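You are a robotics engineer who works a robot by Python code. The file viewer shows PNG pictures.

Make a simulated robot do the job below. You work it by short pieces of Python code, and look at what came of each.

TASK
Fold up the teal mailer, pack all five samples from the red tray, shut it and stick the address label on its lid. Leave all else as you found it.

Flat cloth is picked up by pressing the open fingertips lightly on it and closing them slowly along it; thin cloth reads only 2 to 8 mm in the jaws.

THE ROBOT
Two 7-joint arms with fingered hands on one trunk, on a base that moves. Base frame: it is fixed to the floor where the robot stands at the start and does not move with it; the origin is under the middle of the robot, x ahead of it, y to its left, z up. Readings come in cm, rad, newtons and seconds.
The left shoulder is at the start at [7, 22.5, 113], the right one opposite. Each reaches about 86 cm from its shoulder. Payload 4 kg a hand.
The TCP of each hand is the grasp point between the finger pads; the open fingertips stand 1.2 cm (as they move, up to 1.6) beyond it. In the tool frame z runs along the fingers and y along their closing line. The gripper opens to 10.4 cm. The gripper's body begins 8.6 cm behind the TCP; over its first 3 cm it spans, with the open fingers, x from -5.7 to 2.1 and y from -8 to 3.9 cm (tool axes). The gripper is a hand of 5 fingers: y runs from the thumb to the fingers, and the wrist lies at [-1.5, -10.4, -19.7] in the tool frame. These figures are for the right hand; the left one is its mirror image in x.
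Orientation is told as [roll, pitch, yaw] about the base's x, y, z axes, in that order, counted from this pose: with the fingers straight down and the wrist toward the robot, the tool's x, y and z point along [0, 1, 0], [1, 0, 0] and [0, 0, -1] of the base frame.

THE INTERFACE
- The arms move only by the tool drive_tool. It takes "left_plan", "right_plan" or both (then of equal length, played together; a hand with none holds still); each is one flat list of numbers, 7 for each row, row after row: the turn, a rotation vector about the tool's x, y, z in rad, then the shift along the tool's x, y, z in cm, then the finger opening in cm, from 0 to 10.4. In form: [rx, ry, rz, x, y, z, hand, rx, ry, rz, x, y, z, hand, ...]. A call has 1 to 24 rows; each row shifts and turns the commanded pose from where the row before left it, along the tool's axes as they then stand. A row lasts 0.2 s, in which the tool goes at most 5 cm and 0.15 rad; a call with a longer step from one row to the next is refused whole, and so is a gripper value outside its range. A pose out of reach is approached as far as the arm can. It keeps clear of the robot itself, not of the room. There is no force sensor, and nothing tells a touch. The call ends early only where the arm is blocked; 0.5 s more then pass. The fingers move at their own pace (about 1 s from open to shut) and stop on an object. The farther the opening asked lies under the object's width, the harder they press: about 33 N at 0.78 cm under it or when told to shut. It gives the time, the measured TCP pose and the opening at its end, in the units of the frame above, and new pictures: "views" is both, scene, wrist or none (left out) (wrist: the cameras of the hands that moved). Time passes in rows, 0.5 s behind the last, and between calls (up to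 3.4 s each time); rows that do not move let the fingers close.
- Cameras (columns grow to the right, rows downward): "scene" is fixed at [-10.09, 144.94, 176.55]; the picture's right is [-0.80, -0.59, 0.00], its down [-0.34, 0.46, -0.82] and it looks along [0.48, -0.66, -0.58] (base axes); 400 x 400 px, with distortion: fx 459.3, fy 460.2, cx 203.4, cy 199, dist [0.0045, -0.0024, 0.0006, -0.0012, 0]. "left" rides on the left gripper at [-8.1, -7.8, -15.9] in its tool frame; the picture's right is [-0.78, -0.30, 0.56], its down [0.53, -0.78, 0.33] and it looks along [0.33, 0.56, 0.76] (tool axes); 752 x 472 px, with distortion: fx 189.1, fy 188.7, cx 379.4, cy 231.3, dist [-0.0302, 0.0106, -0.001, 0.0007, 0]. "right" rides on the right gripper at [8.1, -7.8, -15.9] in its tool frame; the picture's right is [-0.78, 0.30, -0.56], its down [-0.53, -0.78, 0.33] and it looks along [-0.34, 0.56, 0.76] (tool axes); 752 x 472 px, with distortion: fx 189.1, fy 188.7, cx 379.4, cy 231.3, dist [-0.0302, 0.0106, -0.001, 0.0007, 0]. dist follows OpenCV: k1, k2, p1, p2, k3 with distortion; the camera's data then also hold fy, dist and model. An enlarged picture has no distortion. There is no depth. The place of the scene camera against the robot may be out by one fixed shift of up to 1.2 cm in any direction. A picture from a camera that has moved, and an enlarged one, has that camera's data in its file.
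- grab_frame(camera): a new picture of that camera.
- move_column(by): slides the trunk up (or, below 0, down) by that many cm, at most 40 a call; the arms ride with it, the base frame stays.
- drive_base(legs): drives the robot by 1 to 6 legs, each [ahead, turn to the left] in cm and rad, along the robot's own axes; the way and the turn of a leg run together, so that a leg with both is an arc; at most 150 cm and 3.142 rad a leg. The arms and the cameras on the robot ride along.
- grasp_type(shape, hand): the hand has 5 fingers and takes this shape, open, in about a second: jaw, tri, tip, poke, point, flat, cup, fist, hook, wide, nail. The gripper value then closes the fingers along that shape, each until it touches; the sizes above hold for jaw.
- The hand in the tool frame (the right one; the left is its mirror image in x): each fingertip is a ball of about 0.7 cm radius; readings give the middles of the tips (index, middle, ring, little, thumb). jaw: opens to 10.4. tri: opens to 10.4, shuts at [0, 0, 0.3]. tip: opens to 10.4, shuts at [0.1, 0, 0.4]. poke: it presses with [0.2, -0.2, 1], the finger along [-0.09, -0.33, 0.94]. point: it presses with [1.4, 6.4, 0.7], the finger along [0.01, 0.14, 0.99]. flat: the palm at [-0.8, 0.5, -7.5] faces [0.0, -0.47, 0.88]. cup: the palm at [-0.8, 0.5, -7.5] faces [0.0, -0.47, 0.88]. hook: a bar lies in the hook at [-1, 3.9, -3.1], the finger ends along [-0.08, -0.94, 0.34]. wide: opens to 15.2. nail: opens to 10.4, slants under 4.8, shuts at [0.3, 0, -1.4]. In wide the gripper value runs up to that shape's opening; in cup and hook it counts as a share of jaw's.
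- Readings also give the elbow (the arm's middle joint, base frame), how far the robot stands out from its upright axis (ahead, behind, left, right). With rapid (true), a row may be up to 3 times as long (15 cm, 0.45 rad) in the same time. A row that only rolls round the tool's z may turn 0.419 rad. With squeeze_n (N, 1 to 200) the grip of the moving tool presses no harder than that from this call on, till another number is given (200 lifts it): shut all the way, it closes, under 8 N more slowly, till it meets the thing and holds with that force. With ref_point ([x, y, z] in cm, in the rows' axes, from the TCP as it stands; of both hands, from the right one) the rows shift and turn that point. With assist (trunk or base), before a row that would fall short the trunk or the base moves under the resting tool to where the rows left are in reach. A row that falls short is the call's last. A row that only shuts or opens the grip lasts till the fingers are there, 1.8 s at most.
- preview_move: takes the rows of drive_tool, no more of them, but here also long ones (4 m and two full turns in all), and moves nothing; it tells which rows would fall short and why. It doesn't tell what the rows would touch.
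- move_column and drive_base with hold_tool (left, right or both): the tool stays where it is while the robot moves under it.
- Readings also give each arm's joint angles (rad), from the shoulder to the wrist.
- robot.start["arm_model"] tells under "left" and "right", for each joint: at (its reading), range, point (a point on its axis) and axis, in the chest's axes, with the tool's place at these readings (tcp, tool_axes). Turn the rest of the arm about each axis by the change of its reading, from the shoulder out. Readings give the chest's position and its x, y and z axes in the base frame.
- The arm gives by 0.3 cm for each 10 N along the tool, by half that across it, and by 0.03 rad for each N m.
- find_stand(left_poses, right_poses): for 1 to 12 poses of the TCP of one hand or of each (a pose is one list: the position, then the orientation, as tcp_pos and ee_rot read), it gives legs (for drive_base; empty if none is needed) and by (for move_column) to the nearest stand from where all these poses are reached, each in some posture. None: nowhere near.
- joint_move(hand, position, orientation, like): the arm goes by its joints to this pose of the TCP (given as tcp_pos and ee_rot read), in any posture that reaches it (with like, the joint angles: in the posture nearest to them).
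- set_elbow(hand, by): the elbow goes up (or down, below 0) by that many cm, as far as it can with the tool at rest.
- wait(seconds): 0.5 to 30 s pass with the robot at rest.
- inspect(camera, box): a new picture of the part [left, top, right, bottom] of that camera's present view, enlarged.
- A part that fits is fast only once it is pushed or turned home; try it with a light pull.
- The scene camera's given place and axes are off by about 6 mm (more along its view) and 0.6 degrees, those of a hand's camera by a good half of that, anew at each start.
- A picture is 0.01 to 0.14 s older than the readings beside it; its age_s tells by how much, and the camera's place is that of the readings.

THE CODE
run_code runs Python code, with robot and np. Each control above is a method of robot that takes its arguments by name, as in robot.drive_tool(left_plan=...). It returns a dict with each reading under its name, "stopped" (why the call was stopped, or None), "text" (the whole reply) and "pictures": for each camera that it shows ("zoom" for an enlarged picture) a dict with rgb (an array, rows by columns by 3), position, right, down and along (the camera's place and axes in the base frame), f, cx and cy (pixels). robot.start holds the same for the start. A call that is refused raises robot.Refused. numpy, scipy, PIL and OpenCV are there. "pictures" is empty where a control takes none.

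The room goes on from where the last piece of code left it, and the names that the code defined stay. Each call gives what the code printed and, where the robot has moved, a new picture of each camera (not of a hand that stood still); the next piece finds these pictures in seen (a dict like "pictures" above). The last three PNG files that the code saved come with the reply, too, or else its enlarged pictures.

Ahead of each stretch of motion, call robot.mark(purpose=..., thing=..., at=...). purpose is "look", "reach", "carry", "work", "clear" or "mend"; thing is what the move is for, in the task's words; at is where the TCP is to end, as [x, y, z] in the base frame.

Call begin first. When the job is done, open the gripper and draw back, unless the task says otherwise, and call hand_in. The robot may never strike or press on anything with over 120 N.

Request:
begin()

```text
The code runs in /workdir/runs/start0.
time_s: 0.0
left_tcp_pos: [41.12, 41.66, 108.45]
left_ee_rot: [0.001, -0.001, 0.0]
left_gripper_width: 10.35
left_shape: jaw
left_fingertips: [[-0.66, 5.77, 0.4], [1.09, 5.87, 0.34], [2.75, 6.05, 0.03], [4.27, 5.73, -1.91], [-0.01, -5.91, 0.17]]
left_joint angles: [0.127, 1.426, 0.531, 2.117, 1.466, -1.644, 0.469]
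left_elbow: [9.22, 55.54, 109.76]
right_tcp_pos: [43.85, -32.68, 111.35]
right_ee_rot: [0.001, 0.0, 0.001]
right_gripper_width: 10.35
right_shape: jaw
right_fingertips: [[0.62, 5.83, 0.28], [-1.09, 5.94, 0.42], [-2.82, 5.92, -0.04], [-4.29, 5.71, -1.88], [0.0, -5.92, 0.2]]
right_joint angles: [1.716, 1.349, -1.066, 2.152, -1.651, 1.639, -2.368]
right_elbow: [15.8, -54.08, 115.42]
trunk travel left (down, up): [-62.5, 31.5]
robot x, y, heading: [-0.27, 0.18, 0.001]
stands out: [51.4, 27.0, 62.3, 61.5]
chest position: [-0.05, 0.07, 112.96]
chest axes: [[1.0, 0.0, -0.0001], [0.0, 1.0, 0.0], [0.0001, 0.0, 1.0]]
at 0 s; pictures: scene, right, left
```

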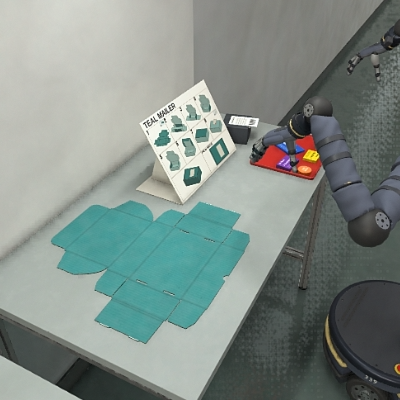

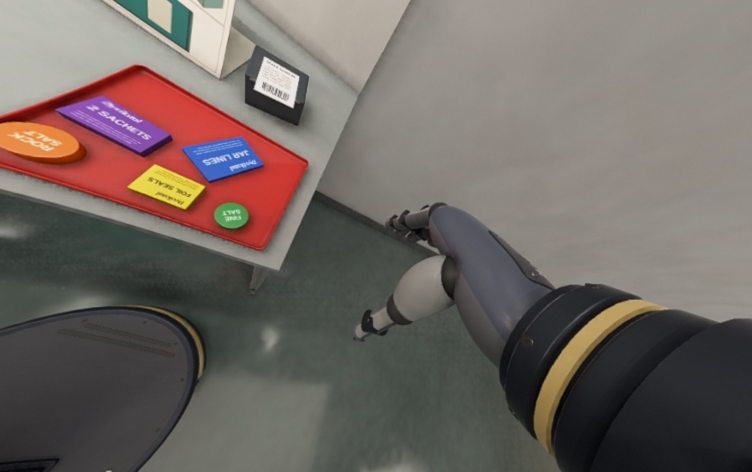

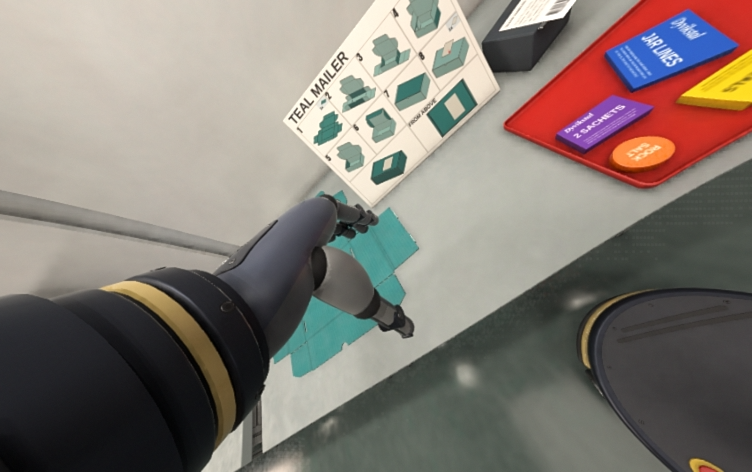

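```python
import numpy as np, cv2, json
from PIL import Image
print(robot.start.keys())
print(robot.start['arm_model'])
for k,v in robot.start['pictures'].items():
    print(k,{a:b for a,b in v.items() if a!='rgb'})
r=robot.inspect(camera='scene',box=[130,70,250,210])
print(r['text']); print({a:b for a,b in r['pictures']['zoom'].items() if a!='rgb'}, r['pictures']['zoom']['rgb'].shape)
r=robot.inspect(camera='left',box=[280,0,510,210])
r=robot.inspect(camera='scene',box=[40,170,260,360])
```

```text
dict_keys(['stopped', 'text', 'time_s', 'left_tcp_pos', 'left_ee_rot', 'left_gripper_width', 'left_shape', 'left_fingertips', 'left_joint angles', 'left_elbow', 'right_tcp_pos', 'right_ee_rot', 'right_gripper_width', 'right_shape', 'right_fingertips', 'right_joint angles', 'right_elbow', 'trunk travel left (down, up)', 'robot x, y, heading', 'stands out', 'chest position', 'chest axes', 'pictures', 'arm_model'])
{'left': {'at': [0.12811, 1.42506, 0.53093, 2.11691, 1.4666, -1.64375, 0.47002], 'range': [[-1.15192, 2.96706], [-0.40143, 2.56563], [-2.56563, 2.56563], [0.03491, 2.51327], [-2.86234, 2.86234], [-2.00713, 2.00713], [-3.00197, 3.00197]], 'point': [[6.99, 15.5, 0.01], [6.99, 22.5, 0.01], [7.17, 32.29, -1.42], [9.18, 55.29, -3.53], [16.65, 52.59, 2.75], [30.69, 43.08, 15.26], [34.0, 43.08, 10.87]], 'axis': [[0.0, -1.0, 0.0], [0.9918, 0.0, 0.1279], [-0.0186, -0.9894, 0.144], [0.6114, -0.1252, -0.7814], [-0.6664, 0.4511, -0.5937], [-0.3609, -0.8919, -0.2725], [-0.6021, -0.0004, 0.7984]], 'slides': [False, False, False, False, False, False, False], 'tcp': [41.15, 41.58, -4.46], 'tool_axes': [[-0.0008, 1.0, -0.0001], [1.0, 0.0008, 0.0003], [0.0003, -0.0001, -1.0]]}, 'right': {'at': [1.71548, 1.35001, -1.06692, 2.15182, -1.65178, 1.63939, -2.36841], 'range': [[-1.15192, 2.96706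], [-0.40143, 2.56563], [-2.56563, 2.56563], [0.03491, 2.51327], [-2.86234, 2.86234], [-2.00713, 2.00713], [-3.00197, 3.00197]], 'point': [[6.99, -15.5, 0.01], [6.99, -22.5, 0.01], [9.13, -32.16, 0.32], [15.69, -54.32, 2.25], [22.16, -48.84, 7.78], [33.32, -34.17, 18.0], [36.63, -34.17, 13.61]], 'axis': [[0.0, -1.0, 0.0], [0.1444, 0.0, -0.9895], [0.2167, -0.9757, 0.0316], [-0.5926, -0.1058, 0.7985], [0.5295, 0.6959, 0.4852], [-0.5571, 0.7165, -0.4198], [0.602, 0.0003, -0.7985]], 'slides': [False, False, False, False, False, False, False], 'tcp': [43.77, -32.66, -1.72], 'tool_axes': [[0.0009, 1.0, 0.001], [1.0, -0.0009, 0.0002], [0.0002, 0.001, -1.0]]}}
scene {'position': array([-10.09, 144.94, 176.55]), 'right': array([-0.8049, -0.5935,  0.    ]), 'down': array([-0.3421,  0.464 , -0.8171]), 'along': array([ 0.4849, -0.6577, -0.5764]), 'f': 459.3, 'cx': 203.4, 'cy': 199.0, 'fy': 460.2, 'dist': array([ 0.0045, -0.0024,  0.0006, -0.0012,  0.    ]), 'model': 'radial', 'age_s': 0.055}
right {'position': array([ 36.02, -24.45, 127.13]), 'right': array([ 0.2945, -0.7768,  0.5567]), 'down': array([-0.7779, -0.5332, -0.3326]), 'along': array([ 0.5552, -0.3351, -0.7612]), 'f': 189.1, 'cx': 379.4, 'cy': 231.3, 'fy': 188.7, 'dist': array([-0.0302,  0.0106, -0.001 ,  0.0007,  0.    ]), 'model': 'radial', 'age_s': 0.045}
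left {'position': array([ 33.29,  33.44, 124.32]), 'right': array([-0.2962, -0.7761, -0.5567]), 'down': array([-0.7767,  0.535 , -0.3326]), 'along': array([ 0.5559,  0.3338, -0.7613]), 'f': 189.1, 'cx': 379.4, 'cy': 231.3, 'fy': 188.7, 'dist': array([-0.0302,  0.0106, -0.001 ,  0.0007,  0.    ]), 'model': 'radial', 'age_s': 0.044}
2.86 times; it has an f, cx and cy of its own
{'position': array([-10.09, 144.94, 176.55]), 'right': array([-0.8049, -0.5935,  0.    ]), 'down': array([-0.3421,  0.464 , -0.8171]), 'along': array([ 0.4849, -0.6577, -0.5764]), 'f': 1314.8, 'cx': 238.1, 'cy': 368.5, 'age_s': 0.055} (400, 400, 3)
at 0 s; pictures: 002_zoom.png, 003_zoom.png, 004_zoom.png
```

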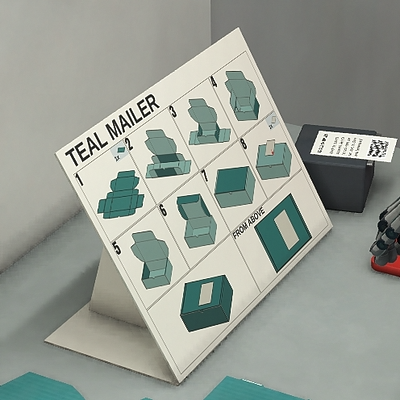

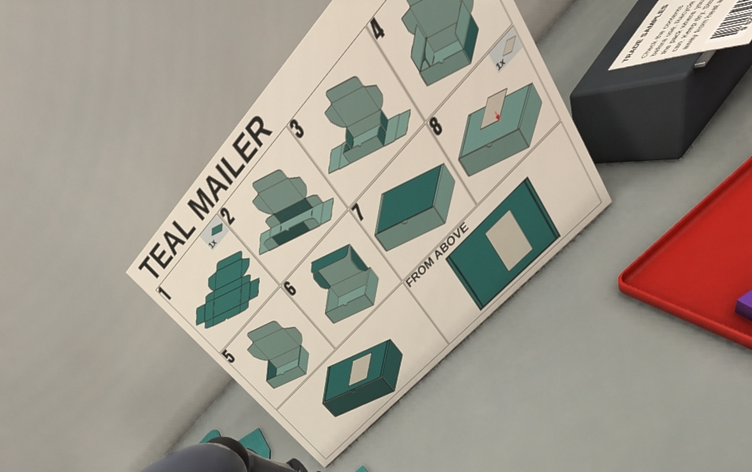

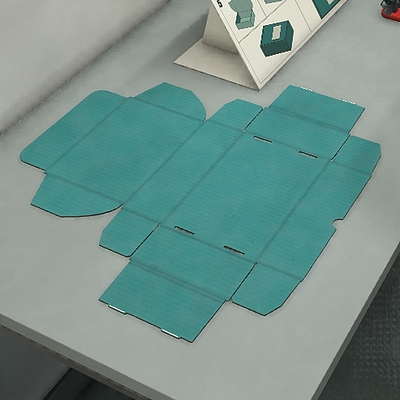

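```python
r=robot.inspect(camera='left',box=[310,55,410,130])
r=robot.inspect(camera='left',box=[360,0,460,85])
r=robot.inspect(camera='left',box=[325,100,425,190])
```

```text
at 0 s; pictures: 005_zoom.png, 006_zoom.png, 007_zoom.png
```

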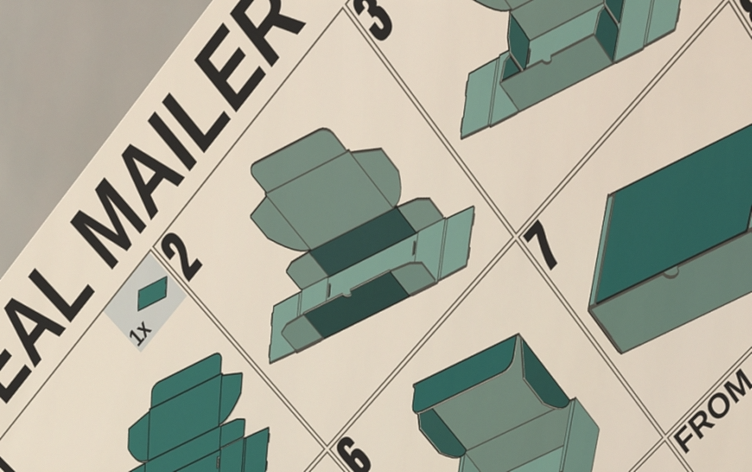

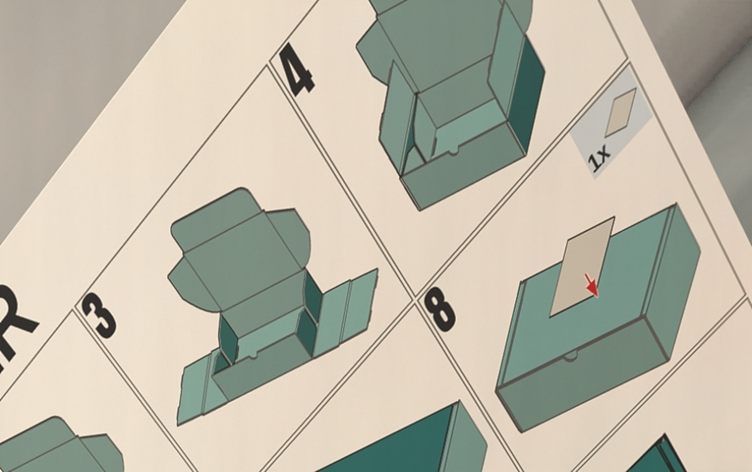

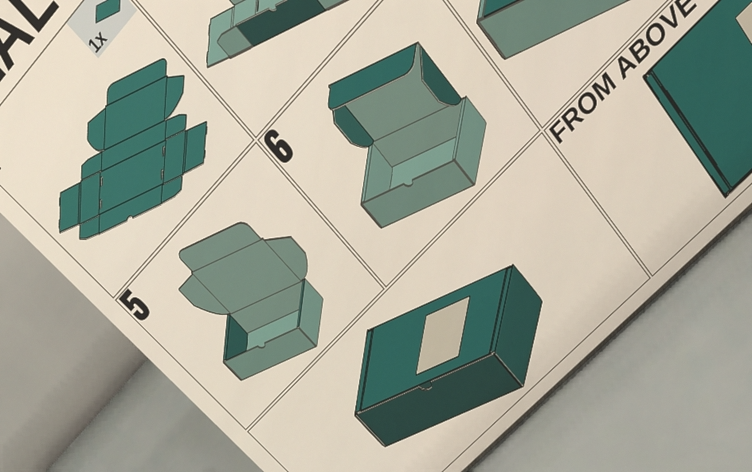

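```python
r=robot.inspect(camera='left',box=[390,35,490,140])
r=robot.inspect(camera='scene',box=[165,90,230,155])
r=robot.inspect(camera='scene',box=[150,110,215,175])
```

```text
at 0 s; pictures: 008_zoom.png, 009_zoom.png, 010_zoom.png
```

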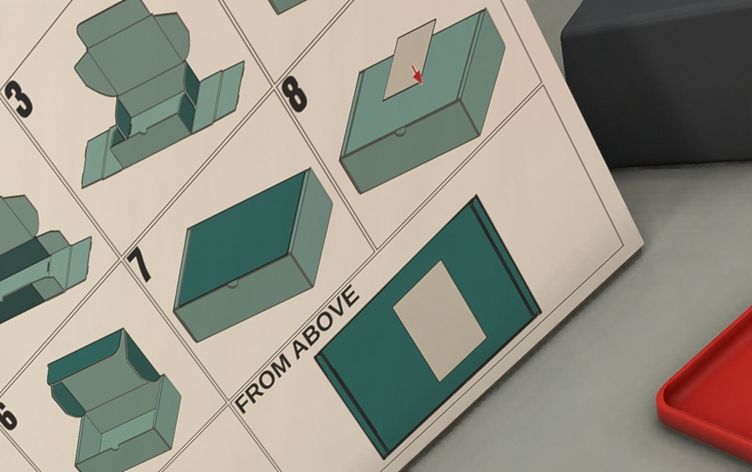

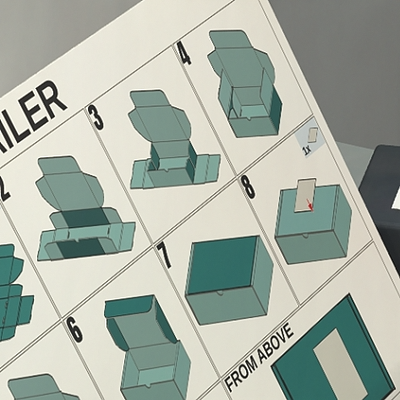

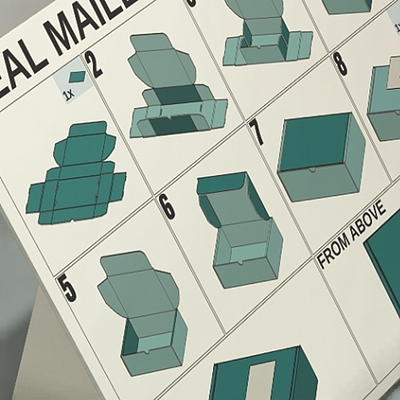

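```python
def ray(pic,u,v):
    f=pic['f']; fy=pic.get('fy',f)
    K=np.array([[f,0,pic['cx']],[0,fy,pic['cy']],[0,0,1.]])
    d=np.array(pic.get('dist',np.zeros(5)),float)
    p=cv2.undistortPointsIter(np.array([[[u,v]]],float),K,d,None,None,(cv2.TERM_CRITERIA_COUNT|cv2.TERM_CRITERIA_EPS,50,1e-9))[0,0]
    r=np.array(pic['right'])*p[0]+np.array(pic['down'])*p[1]+np.array(pic['along'])
    return np.array(pic['position'],float), r/np.linalg.norm(r)
def onz(pic,u,v,z):
    o,d=ray(pic,u,v); return o+d*(z-o[2])/d[2]
def proj(pic,P):
    P=np.atleast_2d(np.array(P,float))
    R=np.array([pic['right'],pic['down'],pic['along']])
    q=(P-np.array(pic['position']))@R.T
    x=q[:,0]/q[:,2]; y=q[:,1]/q[:,2]
    d=np.array(pic.get('dist',np.zeros(5)),float)
    r2=x*x+y*y
    k=1+d[0]*r2+d[1]*r2**2+d[4]*r2**3
    xd=x*k+2*d[2]*x*y+d[3]*(r2+2*x*x); yd=y*k+d[2]*(r2+2*y*y)+2*d[3]*x*y
    uv=np.stack([pic['f']*xd+pic['cx'],pic.get('fy',pic['f'])*yd+pic['cy']],1)
    uv[q[:,2]<=0.1]=-1e4
    return uv
def tri(*obs):
    A=np.zeros((3,3));b=np.zeros(3);rs=[]
    for pic,u,v in obs:
        o,d=ray(pic,u,v);M=np.eye(3)-np.outer(d,d);A+=M;b+=M@o;rs.append((o,M))
    P=np.linalg.solve(A,b)
    return P,[round(float(np.linalg.norm(M@(P-o))),2) for o,M in rs]
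def zoom(cam,box):
    return robot.inspect(camera=cam,box=[int(b) for b in box])['pictures']['zoom']
def save(img,name,s=1):
    im=Image.fromarray(img)
    if s!=1: im=im.resize((int(im.width*s),int(im.height*s)),Image.LANCZOS)
    im.save(name)
def ortho(pic,z,x0,x1,y0,y1,s=10,grid=5):
    # image up = +x, right = -y
    H=int((x1-x0)*s);W=int((y1-y0)*s)
    X=x1-(np.arange(H)+.5)/s;Y=y1-(np.arange(W)+.5)/s
    XX,YY=np.meshgrid(X,Y,indexing='ij')
    uv=proj(pic,np.stack([XX.ravel(),YY.ravel(),np.full(XX.size,z)],1)).reshape(H,W,2).astype(np.float32)
    im=cv2.remap(np.ascontiguousarray(pic['rgb']),uv[...,0],uv[...,1],cv2.INTER_CUBIC)
    if grid: im=addgrid(im,x0,x1,y0,y1,s,grid)
    return im
def addgrid(im,x0,x1,y0,y1,s,grid):
    ov=im.copy()
    for x in np.arange(np.ceil(x0/grid)*grid,x1,grid):
        r=int((x1-x)*s);cv2.line(ov,(0,r),(im.shape[1],r),(255,255,0),1)
    for y in np.arange(np.ceil(y0/grid)*grid,y1,grid):
        c=int((y1-y)*s);cv2.line(ov,(c,0),(c,im.shape[0]),(255,255,0),1)
    im=cv2.addWeighted(im,.75,ov,.25,0)
    for x in np.arange(np.ceil(x0/grid)*grid,x1,grid):
        cv2.putText(im,'%g'%x,(0,int((x1-x)*s)-2),0,.4,(255,0,0),1)
    for y in np.arange(np.ceil(y0/grid)*grid,y1,grid):
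        cv2.putText(im,'%g'%y,(int((y1-y)*s)+2,10),0,.4,(255,0,0),1)
    return im
S0=robot.start['pictures']
zs=zoom('scene',[220,100,330,190]); zl=zoom('left',[480,0,752,200]); zr=zoom('right',[0,30,330,280])
save(zs['rgb'],'a.png',2);save(zl['rgb'],'b.png');save(zr['rgb'],'c.png')
```

```text
at 0 s; pictures: a.png, b.png, c.png
```

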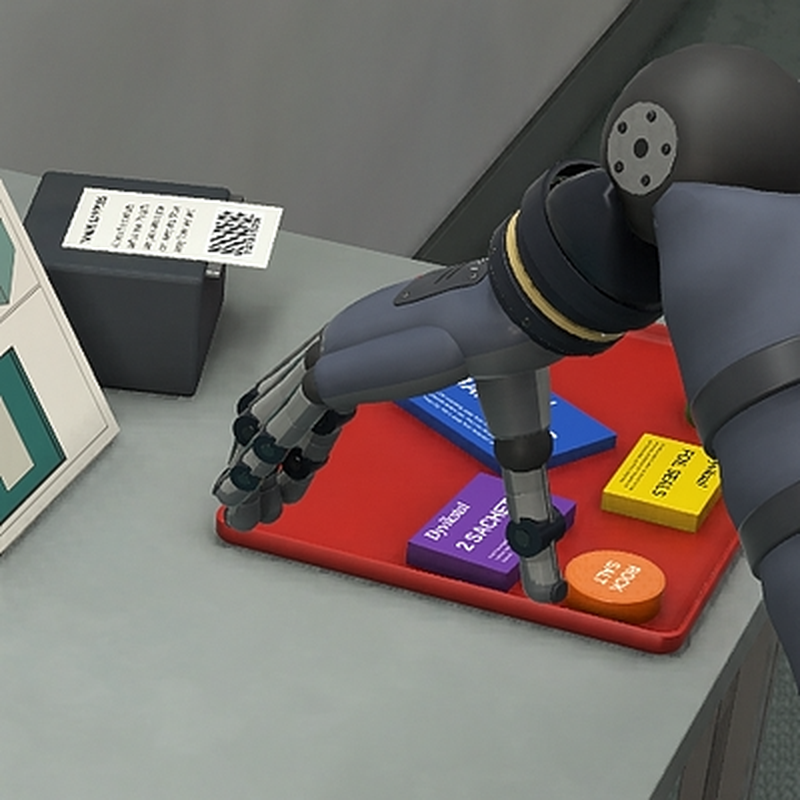

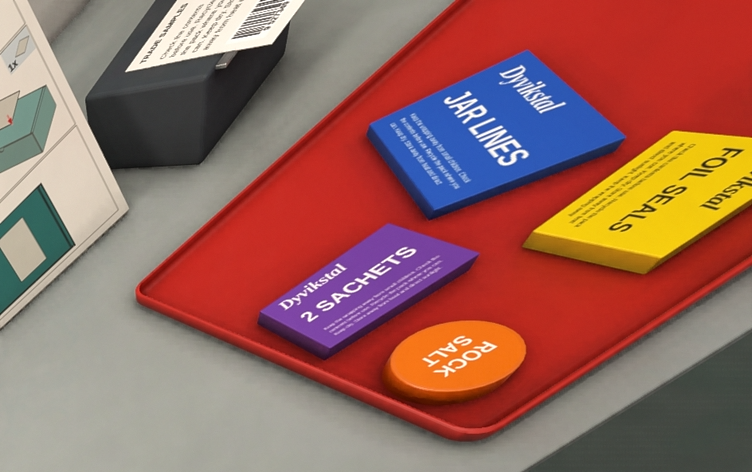

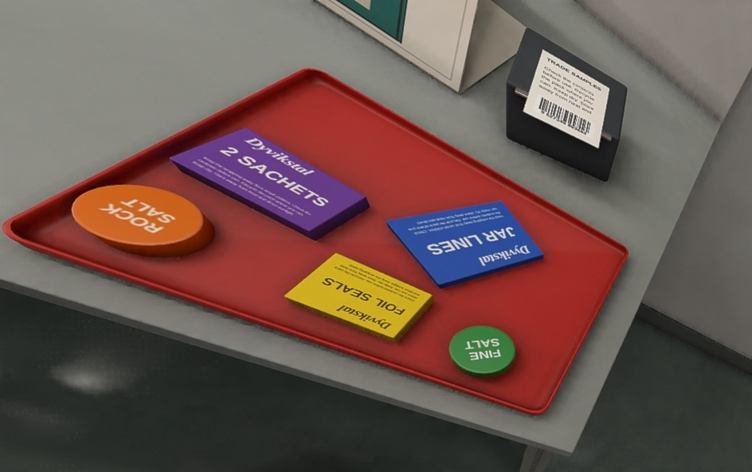

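```python
print('card corner',tri((zs,118/2,431/2),(zl,129,210),(zr,459,92)), tri((zl,129,210),(zr,459,92)))
print('dispenser bottom',tri((zs,195/2,395/2),(zl,201,164),(zr,506,136)), tri((zl,201,164),(zr,506,136)))
print('blue corner',tri((zl,368,124),(zr,497,201)),tri((zl,527,50),(zr,543,256)),tri((zl,627,137),(zr,441,282)),tri((zl,431,205),(zr,387,220)))
print('purple',tri((zl,259,311),(zr,245,128)),tri((zl,387,224),(zr,367,197)),tri((zl,479,254),(zr,311,232)),tri((zl,327,344),(zr,170,158)))
print('purple s',tri((zs,408/2,541/2),(zl,259,311),(zr,245,128)))
print('orange',tri((zs,615/2,576/2),(zl,458,356),(zr,137,214)),tri((zl,458,356),(zr,137,214)))
print('label',tri((zs,62/2,247/2),(zl,126,71),(zr,543,50)),tri((zs,267/2,267/2),(zl,272,44),(zr,524,112)))
print('yellow',tri((zl,531,234),(zr,335,253)),tri((zl,655,258),(zr,285,296)),tri((zl,673,131),(zr,433,293)))
```

```text
card corner (array([74.95226385,  7.85277778, 86.82500508]), [0.47, 0.63, 0.26]) (array([75.41962177,  8.05951124, 86.21419594]), [0.28, 0.28])
dispenser bottom (array([73.91023162,  1.65154997, 86.68503298]), [0.5, 0.67, 0.28]) (array([74.40817682,  1.82103179, 86.04798305]), [0.29, 0.29])
blue corner (array([64.92752278, -3.78366701, 87.08175963]), [0.01, 0.01]) (array([ 62.19377744, -10.83893621,  86.8711531 ]), [0.09, 0.09]) (array([52.77083157, -6.70974786, 86.98312417]), [0.34, 0.34]) (array([5.57641630e+01, 6.81638449e-02, 8.70774580e+01]), [0.03, 0.03])
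purple (array([55.99144307, 10.76826441, 87.46866348]), [0.09, 0.09]) (array([56.41716023,  2.24161161, 87.36480269]), [0.18, 0.18]) (array([50.85012584,  1.96496627, 87.29815269]), [0.16, 0.16]) (array([50.61435472, 10.4756875 , 87.53040948]), [0.0, 0.0])
purple s (array([55.68154459, 10.52067713, 88.02893521]), [0.47, 0.52, 0.23])
orange (array([45.49100731,  7.48768909, 88.14731433]), [0.44, 0.47, 0.25]) (array([45.6531334 ,  7.69680965, 87.66854463]), [0.17, 0.17])
label (array([82.22178827,  2.8873152 , 93.86163305]), [0.46, 0.56, 0.15]) (array([71.85532852, -1.74663269, 93.75529676]), [0.56, 0.64, 0.16])
yellow (array([50.30872062, -0.14481732, 87.12683484]), [0.17, 0.17]) (array([45.34130766, -0.88458569, 87.11258035]), [0.1, 0.1]) (array([51.35132227, -7.13162386, 87.27888174]), [0.27, 0.27])
at 0 s; pictures: none, as the robot has not moved
```

```python
ZT=86.0
def mosaic(cam,boxes,z,x0,x1,y0,y1,s=12,grid=5):
    acc=None
    for b in boxes:
        p=zoom(cam,b)
        im=ortho(p,z,x0,x1,y0,y1,s,0)
        m=ortho(dict(p,rgb=np.full_like(p['rgb'],255)),z,x0,x1,y0,y1,s,0)[...,0]>=254
        m=cv2.erode(m.astype(np.uint8),np.ones((3,3)))>0
        if acc is None: acc=im
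        else: acc[m]=im[m]
    return addgrid(acc,x0,x1,y0,y1,s,grid) if grid else acc
boxes=[[x,y,x+70,y+70] for x in (40,95,150,200) for y in (185,240,290)]
M=mosaic('scene',[[0,100,330,400]]+boxes,86.5,35,105,15,90,14,0)
save(addgrid(M,35,105,15,90,14,5),'a.png')
save(ortho(S0['scene'],86.5,20,130,-40,120,6,10),'b.png')
save(ortho(S0['left'],86.2,30,110,-20,90,8,5),'c.png')
```

```text
at 0 s; pictures: a.png, b.png, c.png
```

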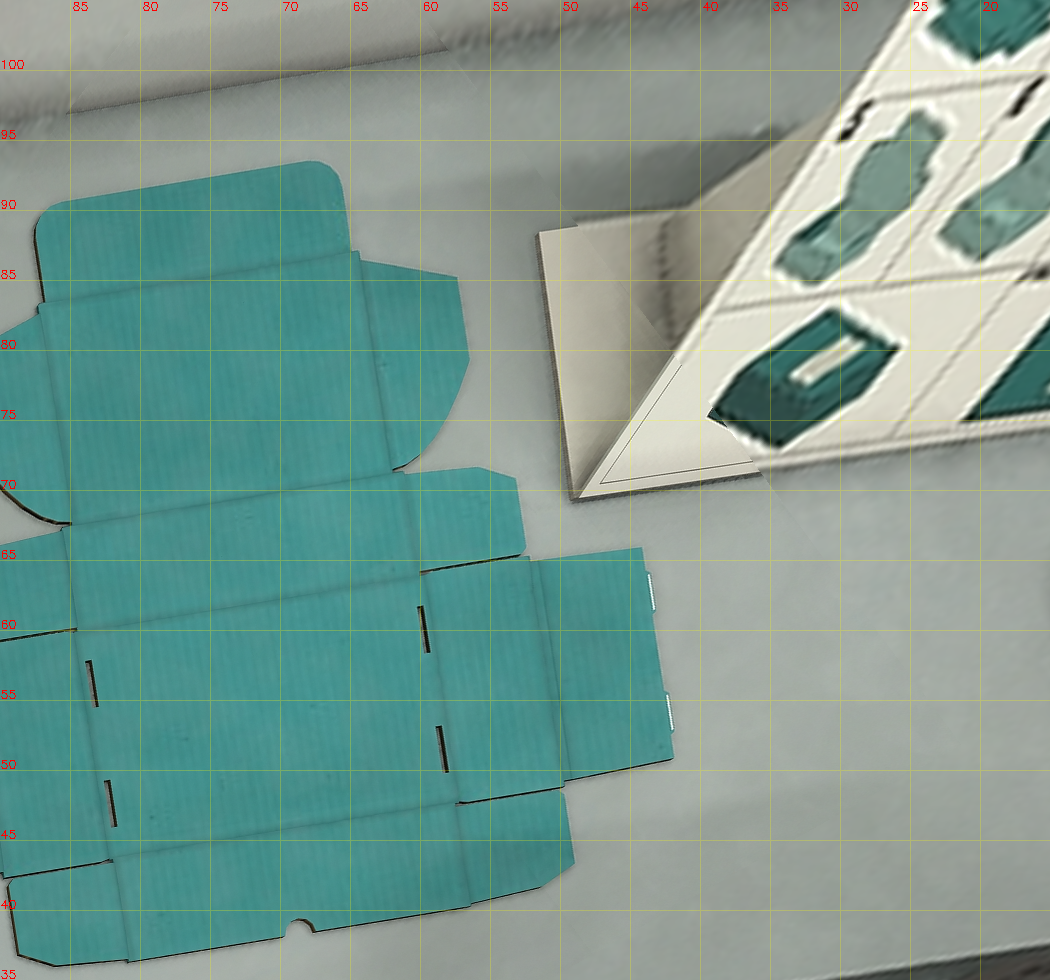

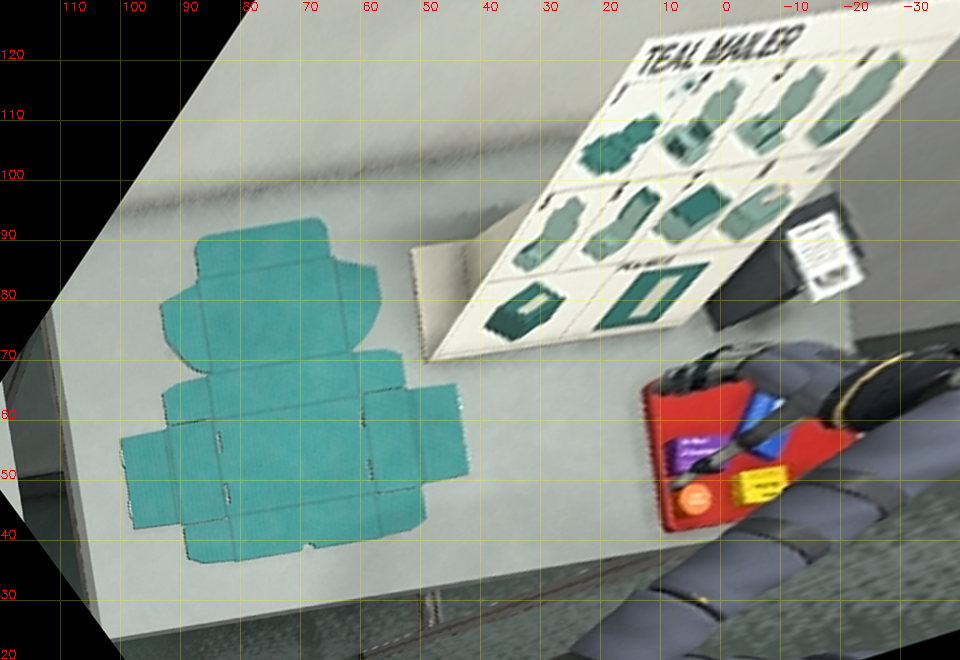

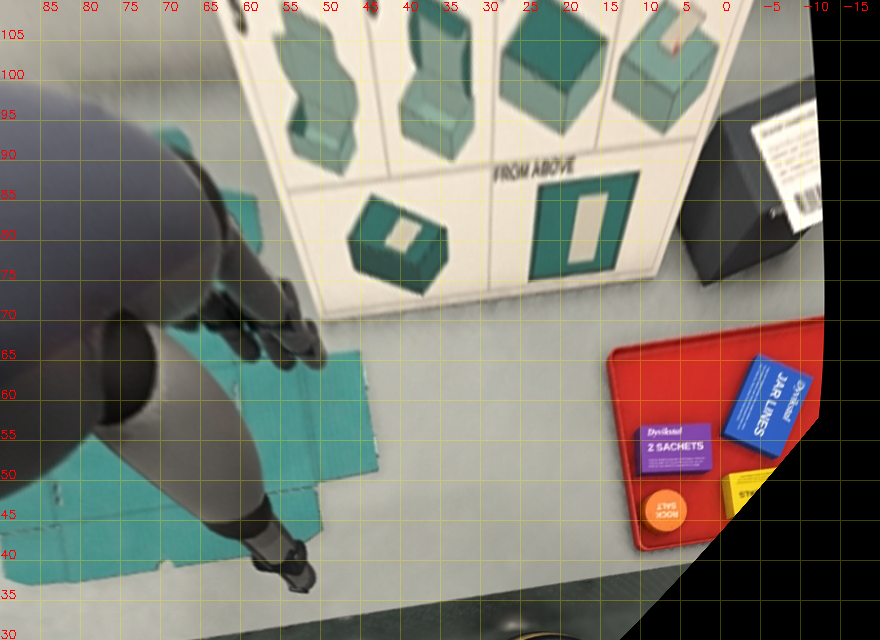

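```python
def orthoF(pic,org,ang,z,u0,u1,v0,v1,s):
    H=int((u1-u0)*s);W=int((v1-v0)*s)
    U=u1-(np.arange(H)+.5)/s;V=v1-(np.arange(W)+.5)/s
    UU,VV=np.meshgrid(U,V,indexing='ij')
    c,sn=np.cos(ang),np.sin(ang)
    XX=org[0]+c*UU-sn*VV;YY=org[1]+sn*UU+c*VV
    uv=proj(pic,np.stack([XX.ravel(),YY.ravel(),np.full(XX.size,z)],1)).reshape(H,W,2).astype(np.float32)
    im=cv2.remap(np.ascontiguousarray(pic['rgb']),uv[...,0],uv[...,1],cv2.INTER_CUBIC)
    h,w=pic['rgb'].shape[:2]
    m=(uv[...,0]>2)&(uv[...,0]<w-3)&(uv[...,1]>2)&(uv[...,1]<h-3)
    return im,m
def mosF(pics,org,ang,z,u0,u1,v0,v1,s,grid=5):
    acc=None
    for p in pics:
        im,m=orthoF(p,org,ang,z,u0,u1,v0,v1,s)
        if acc is None: acc=im
        else: acc[m]=im[m]
    return addgrid(acc,u0,u1,v0,v1,s,grid) if grid else acc
sp0=[zoom('scene',b) for b in [[0,100,330,400]]+[[x,y,x+67,y+67] for x in (40,95,150,200) for y in (185,240,290)]]
org=(53.85,71.0);ang=np.radians(9.2)
save(mosF(sp0,org,ang,86.5,-20,42,-32,32,20,5),'a.png')
z1=zoom('left',[340,190,440,300]); z2=zoom('left',[260,280,420,390])
save(z1['rgb'],'b.png');save(z2['rgb'],'c.png')
```

```text
at 0 s; pictures: a.png, b.png, c.png
```

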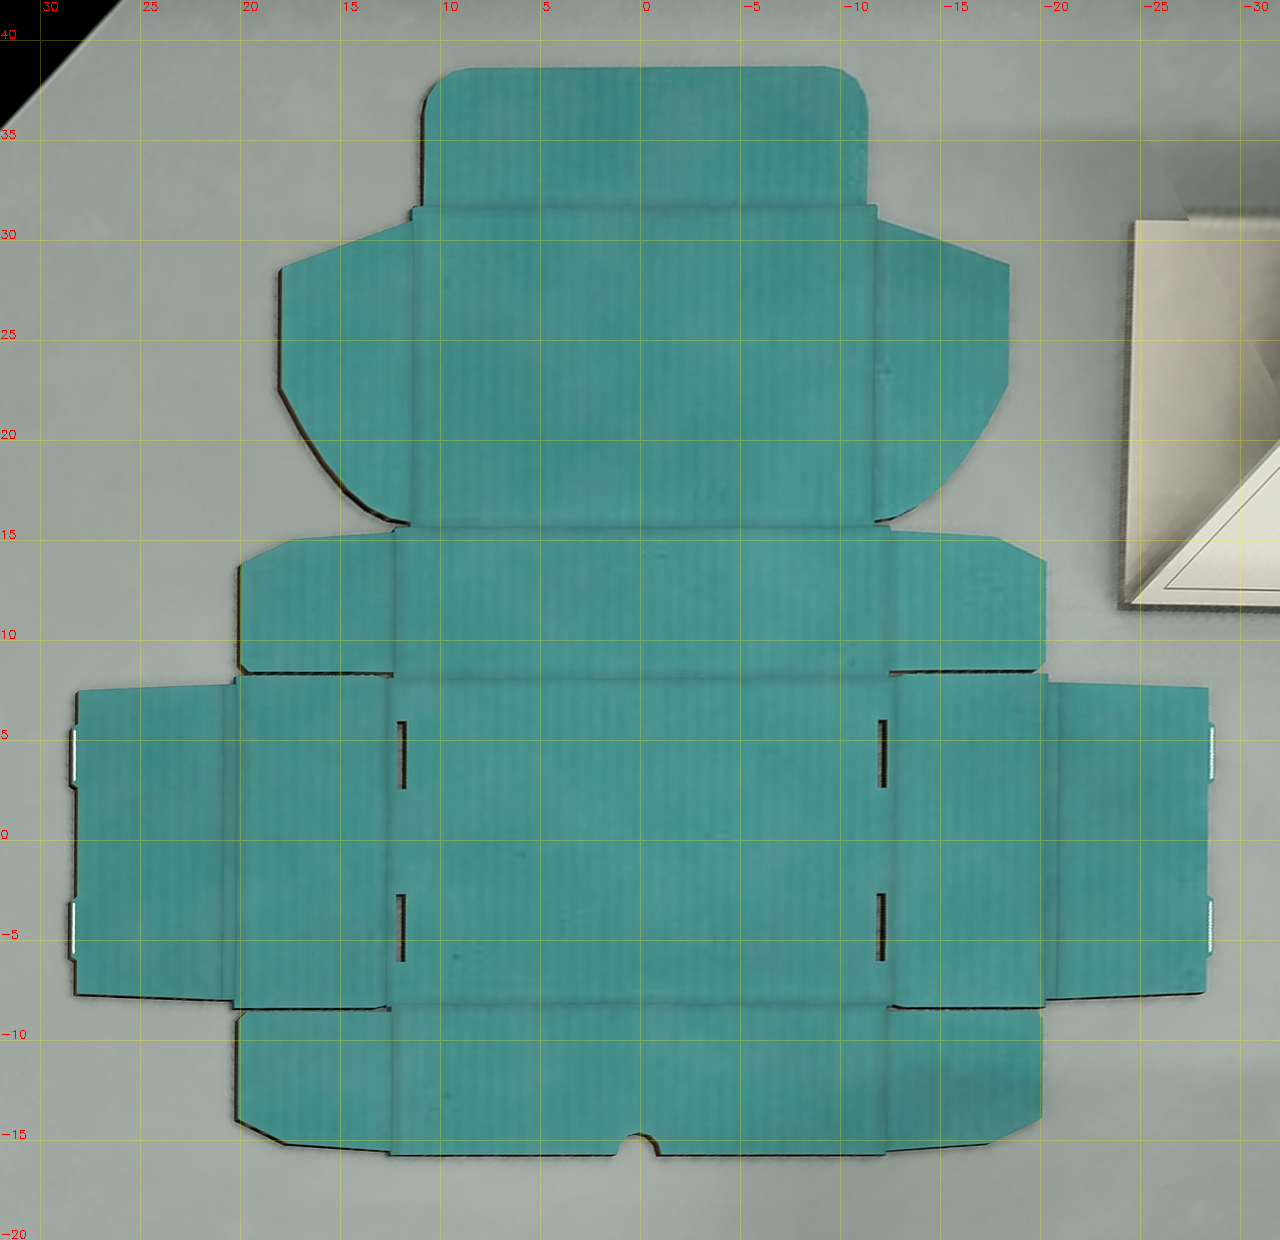

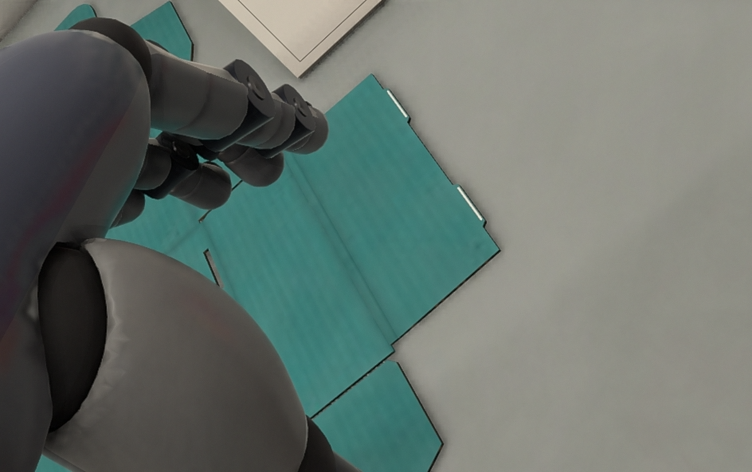

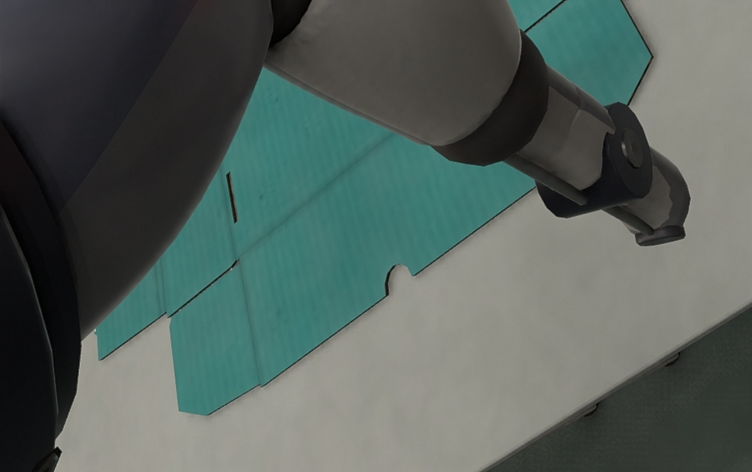

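```python
z1=zoom('left',[345,280,435,350]); z2=zoom('right',[335,180,465,350]); z3=zoom('scene',[160,200,400,400])
save(z1['rgb'],'a.png');save(z2['rgb'],'b.png');save(z3['rgb'],'c.png',2)
```

```text
at 0 s; pictures: a.png, b.png, c.png
```

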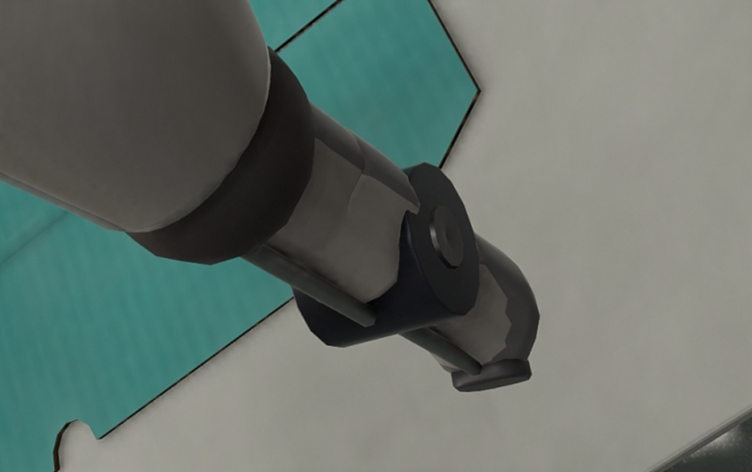

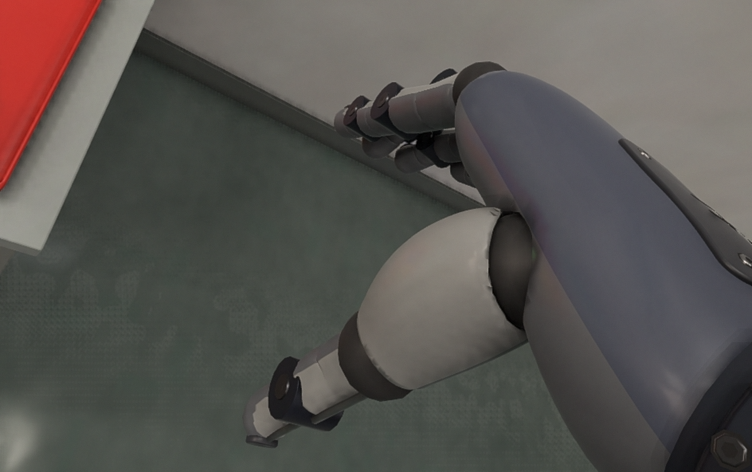

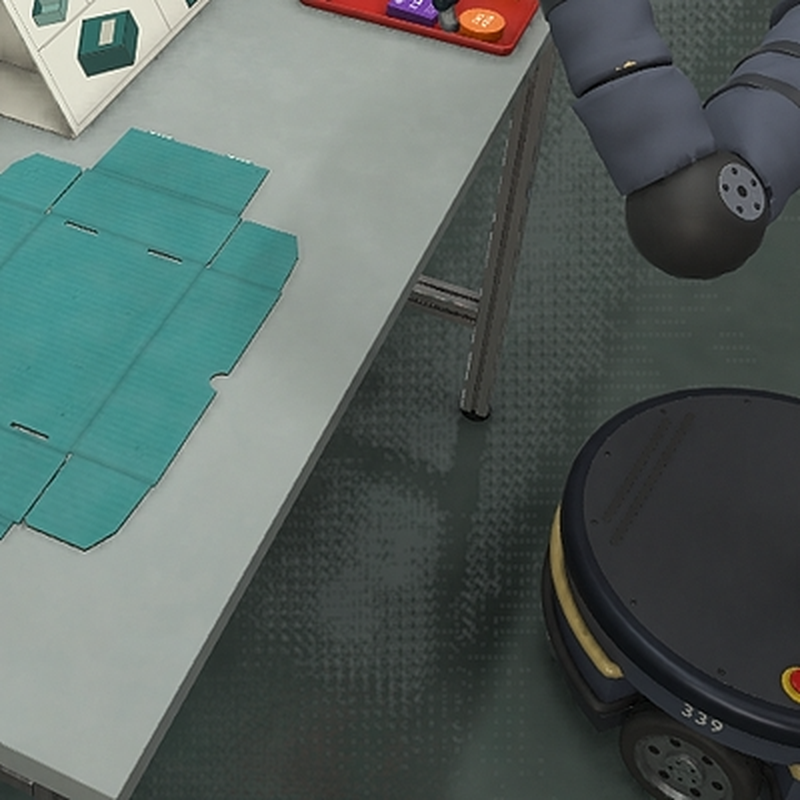

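```python
z1=zoom('scene',[0,280,200,400]); z2=zoom('left',[0,100,420,472]); z3=zoom('scene',[215,120,290,195])
save(z1['rgb'],'a.png',2);save(z2['rgb'],'b.png');save(zoom('scene',[240,110,320,190])['rgb'],'c.png',2)
zc=zoom('scene',[130,70,250,210]); zlc=zoom('left',[280,0,510,210])
print('card top-left',tri((zc,54,155),(zlc,127,271)))
print('card bottom-left',tri((zc,180,384),(zlc,326,467)))
print('card bottom-right',tri((zc,333,226),(zlc,611,203)))
```

```text
card top-left (array([ 83.93421472,  51.37525459, 112.5176059 ]), [0.14, 0.14])
card bottom-left (array([68.76728341, 49.29865963, 86.97107583]), [0.06, 0.06])
card bottom-right (array([73.5347502 ,  9.24754259, 88.07909352]), [0.37, 0.37])
at 0 s; pictures: a.png, b.png, c.png
```

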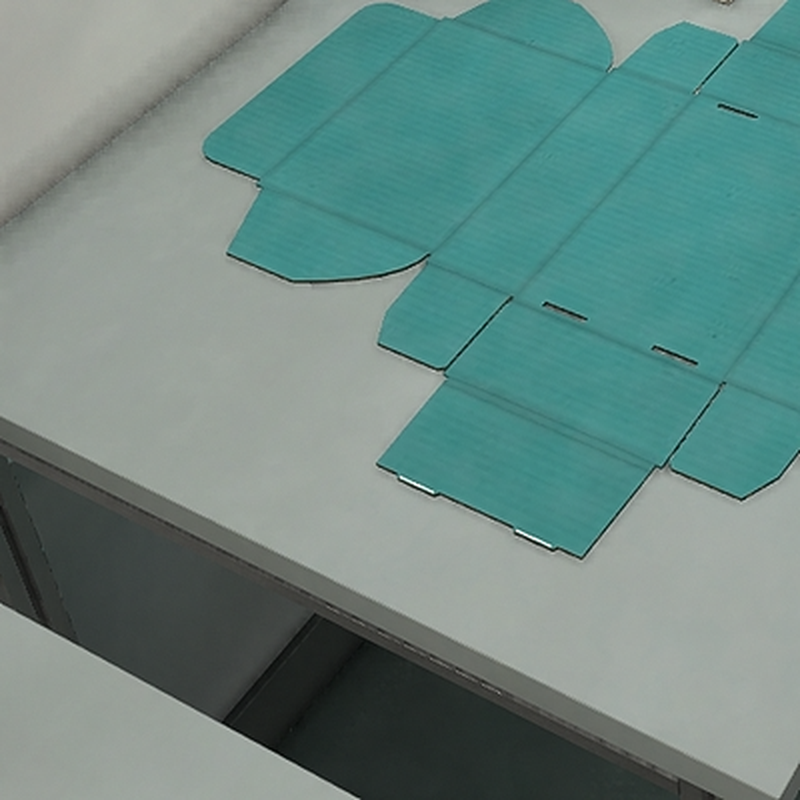

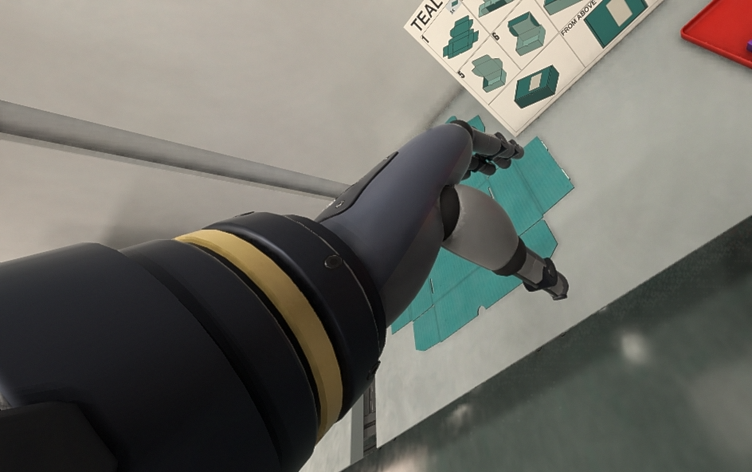

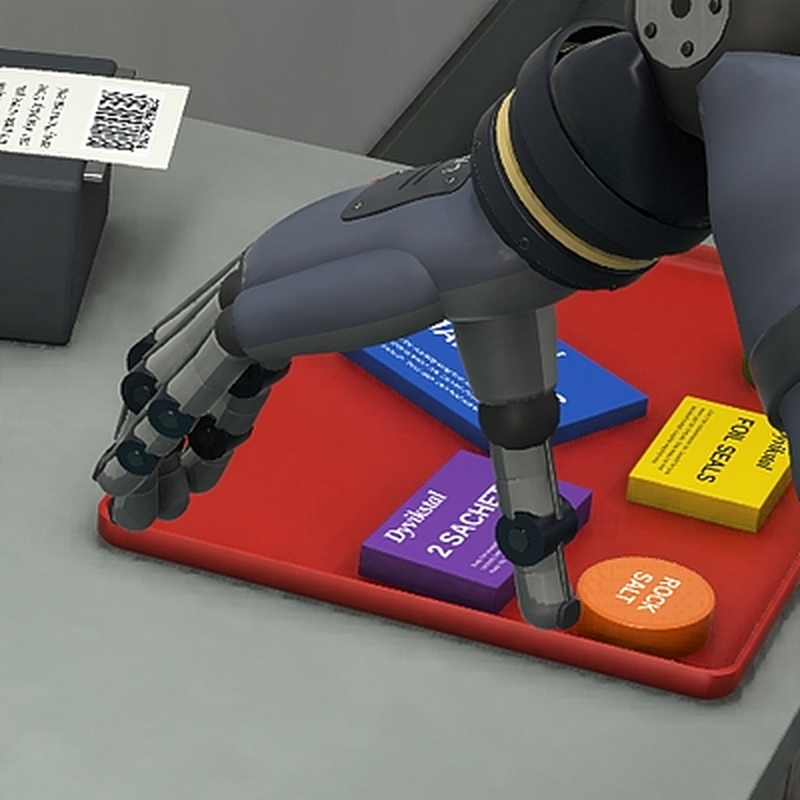

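```python
from scipy.spatial.transform import Rotation as Rot, Slerp
from scipy.optimize import least_squares
AM=robot.start['arm_model']
R0=np.array([[0,1,0],[1,0,0],[0,0,-1.]]).T
def rpy2R(r): return Rot.from_euler('xyz',r).as_matrix()@R0
def R2rpy(R): return Rot.from_matrix(R@R0.T).as_euler('xyz')
def rod(a,t):
    a=np.array(a,float);a=a/np.linalg.norm(a);K=np.array([[0,-a[2],a[1]],[a[2],0,-a[0]],[-a[1],a[0],0]])
    return np.eye(3)+np.sin(t)*K+(1-np.cos(t))*K@K
def fk(h,q,full=False):
    m=AM[h];R=np.eye(3);t=np.zeros(3);pts=[];axs=[]
    for i in range(7):
        p=np.array(m['point'][i]);Ri=rod(m['axis'][i],q[i]-m['at'][i])
        pts.append(R@p+t);axs.append(R@np.array(m['axis'][i]))
        t=R@(p-Ri@p)+t;R=R@Ri
    P=R@np.array(m['tcp'])+t;RR=R@np.array(m['tool_axes']).T
    return (P,RR,np.array(pts),np.array(axs)) if full else (P,RR)
def ik(h,P,R,q0,it=60,w0=0.0):
    q=np.array(q0,float);rg=np.array(AM[h]['range']);lo=rg[:,0]+.03;hi=rg[:,1]-.03
    for k in range(it):
        p,r,pts,axs=fk(h,q,True)
        e=np.r_[(P-p)/30,Rot.from_matrix(R@r.T).as_rotvec()]
        if np.linalg.norm(e)<1e-4: break
        J=np.r_[np.cross(axs,p-pts).T/30,axs.T]
        W=np.ones(7)
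        for _ in range(3):
            Jw=J*W
            dq=W*(Jw.T@np.linalg.solve(Jw@Jw.T+1e-3*np.eye(6),e))
            n=np.abs(dq).max()
            if n>.3:dq*=.3/n
            bad=((q+dq>hi)|(q+dq<lo))&(W>0)
            if not bad.any():break
            W[bad]=0
        q=np.clip(q+dq,lo,hi)
    p,r=fk(h,q)
    return q,np.linalg.norm(P-p)+30*np.linalg.norm(Rot.from_matrix(R@r.T).as_rotvec())
def TR(yaw=0,pitch=0,roll=0):
    # degrees; yaw: heading of tool y; pitch>0: fingers point ahead (along heading); roll>0: fingers point to the left of heading
    return rod([0,0,1],np.radians(yaw))@rod([1,0,0],np.radians(roll))@rod([0,1,0],-np.radians(pitch))@R0
print(TR(0,30,0)[:,2],TR(0,0,30)[:,2])
keys=[('right',[-15,-3,1],TR(0,30)),('right',[-4,-3,8],TR(0,0)),('left',[0,8,1],TR(-30,0)),('left',[0,23,1],TR(0,0)),
('right',[25,-18,1],TR(70,30)),('left',[25,18,1],TR(-70,30)),('left',[38,0,1],TR(0,-20)),('left',[38,0,1],TR(0,0)),('left',[25,18,1],TR(90,0)),
('right',[0,-28,1],TR(90,30)),('left',[0,28,1],TR(-90,30)),('right',[0,-28,1],TR(-90,0)),('right',[0,-10,2],TR(90,0)),('right',[0,-10,2],TR(-90,0)),('right',[8,0,30],TR(0,30)),('right',[0,-86,1],TR(-30,0)),('right',[6,-73,8],TR(-20,70))]
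rng=np.random.default_rng(0)
for D,Hc in [(48,40),(52,30),(52,40),(56,35),(60,35)]:
    out=[]
    for h,p,R in keys:
        P=np.array(p,float)+[D,0,-Hc];best=(9,0)
        rg=np.array(AM[h]['range'])
        bm=-1;be=99
        for t in range(6):
            q0=np.array(AM[h]['at']) if t==0 else rng.uniform(rg[:,0],rg[:,1])*.8
            q,e=ik(h,P,R,q0)
            be=min(be,e)
            if e<.1: bm=max(bm,np.minimum(q-rg[:,0],rg[:,1]-q).min())
        out.append(round(bm,2) if bm>0 else -round(be,1))
    print(D,Hc,out)
```

```text
[ 0.5        0.        -0.8660254] [ 0.         0.5       -0.8660254]
48 40 [np.float64(0.03), np.float64(0.25), np.float64(0.55), np.float64(0.44), np.float64(-4.6), np.float64(-4.7), np.float64(-18.9), np.float64(-12.1), np.float64(-5.5), np.float64(0.73), np.float64(0.39), np.float64(0.16), np.float64(0.73), np.float64(0.13), np.float64(0.15), np.float64(-7.2), np.float64(0.59)]
52 30 [np.float64(0.12), np.float64(0.35), np.float64(0.54), np.float64(0.43), np.float64(-5.1), np.float64(-4.7), np.float64(-21.4), np.float64(-14.2), np.float64(-7.4), np.float64(0.43), np.float64(0.64), np.float64(0.1), np.float64(0.49), np.float64(0.16), np.float64(0.45), np.float64(-7.1), np.float64(0.9)]
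52 40 [np.float64(0.38), np.float64(0.28), np.float64(0.68), np.float64(0.58), np.float64(-8.8), np.float64(-8.6), np.float64(-23.3), np.float64(-16.4), np.float64(-9.8), np.float64(0.68), np.float64(0.39), np.float64(0.17), np.float64(0.64), np.float64(0.38), np.float64(0.33), np.float64(-9.1), np.float64(0.27)]
56 35 [np.float64(0.3), np.float64(0.42), np.float64(0.7), np.float64(0.3), np.float64(-10.2), np.float64(-10.3), np.float64(-26.7), np.float64(-19.4), np.float64(-12.4), np.float64(0.27), np.float64(0.56), np.float64(0.41), np.float64(0.62), np.float64(0.17), np.float64(0.22), np.float64(-10.4), np.float64(0.41)]
60 35 [np.float64(0.31), np.float64(0.65), np.float64(-8.5), np.float64(0.31), np.float64(-14.2), np.float64(-15.2), np.float64(-31.0), np.float64(-23.9), np.float64(-17.1), np.float64(0.32), np.float64(0.32), np.float64(0.22), np.float64(0.91), np.float64(0.11), np.float64(0.68), np.float64(-12.7), np.float64(-1.7)]
at 0 s; pictures: none, as the robot has not moved
```

```python
c,s=np.cos(ang),np.sin(ang)
Tg=np.array(org)+np.array([[c,-s],[s,c]])@np.array([-52,-3.])
x,y,hd=robot.start['robot x, y, heading']
d=Tg-[x,y];a1=np.arctan2(d[1],d[0])
legs=[[0,float(a1-hd)],[float(np.linalg.norm(d)),0],[0,float(ang-a1)]]
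print(Tg,legs)
robot.mark(purpose='reach',thing='teal mailer',at=[51.0,34.5,111.3])
st=robot.drive_base(legs=legs)
print(st['text'])
```

```text
[ 2.99855778 59.72476944] [[0, 1.5149589193383883], [59.63441152716735, 0], [0, -1.35538862815491]]
time_s: 10.6
left_tcp_pos: [40.28, 106.11, 108.5]
left_ee_rot: [0.0, 0.001, 0.12]
left_gripper_width: 10.35
left_shape: jaw
left_fingertips: [[-0.66, 5.77, 0.4], [1.09, 5.87, 0.34], [2.75, 6.05, 0.03], [4.27, 5.73, -1.91], [-0.01, -5.91, 0.17]]
left_joint angles: [0.129, 1.426, 0.529, 2.117, 1.468, -1.642, 0.471]
left_elbow: [6.91, 115.51, 109.46]
right_tcp_pos: [51.81, 32.65, 111.26]
right_ee_rot: [-0.001, 0.0, 0.118]
right_gripper_width: 10.35
right_shape: jaw
right_fingertips: [[0.62, 5.83, 0.28], [-1.09, 5.94, 0.42], [-2.82, 5.92, -0.04], [-4.29, 5.71, -1.88], [0.0, -5.92, 0.2]]
right_joint angles: [1.714, 1.349, -1.065, 2.152, -1.653, 1.641, -2.367]
right_elbow: [26.37, 7.68, 115.34]
trunk travel left (down, up): [-62.5, 31.5]
robot x, y, heading: [4.11, 60.0, 0.121]
stands out: [51.4, 27.0, 62.3, 61.5]
chest position: [4.39, 59.87, 112.91]
chest axes: [[0.9929, 0.1188, -0.0001], [-0.1188, 0.9929, -0.0003], [0.0001, 0.0003, 1.0]]
at 11 s; pictures: scene, right, left
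```

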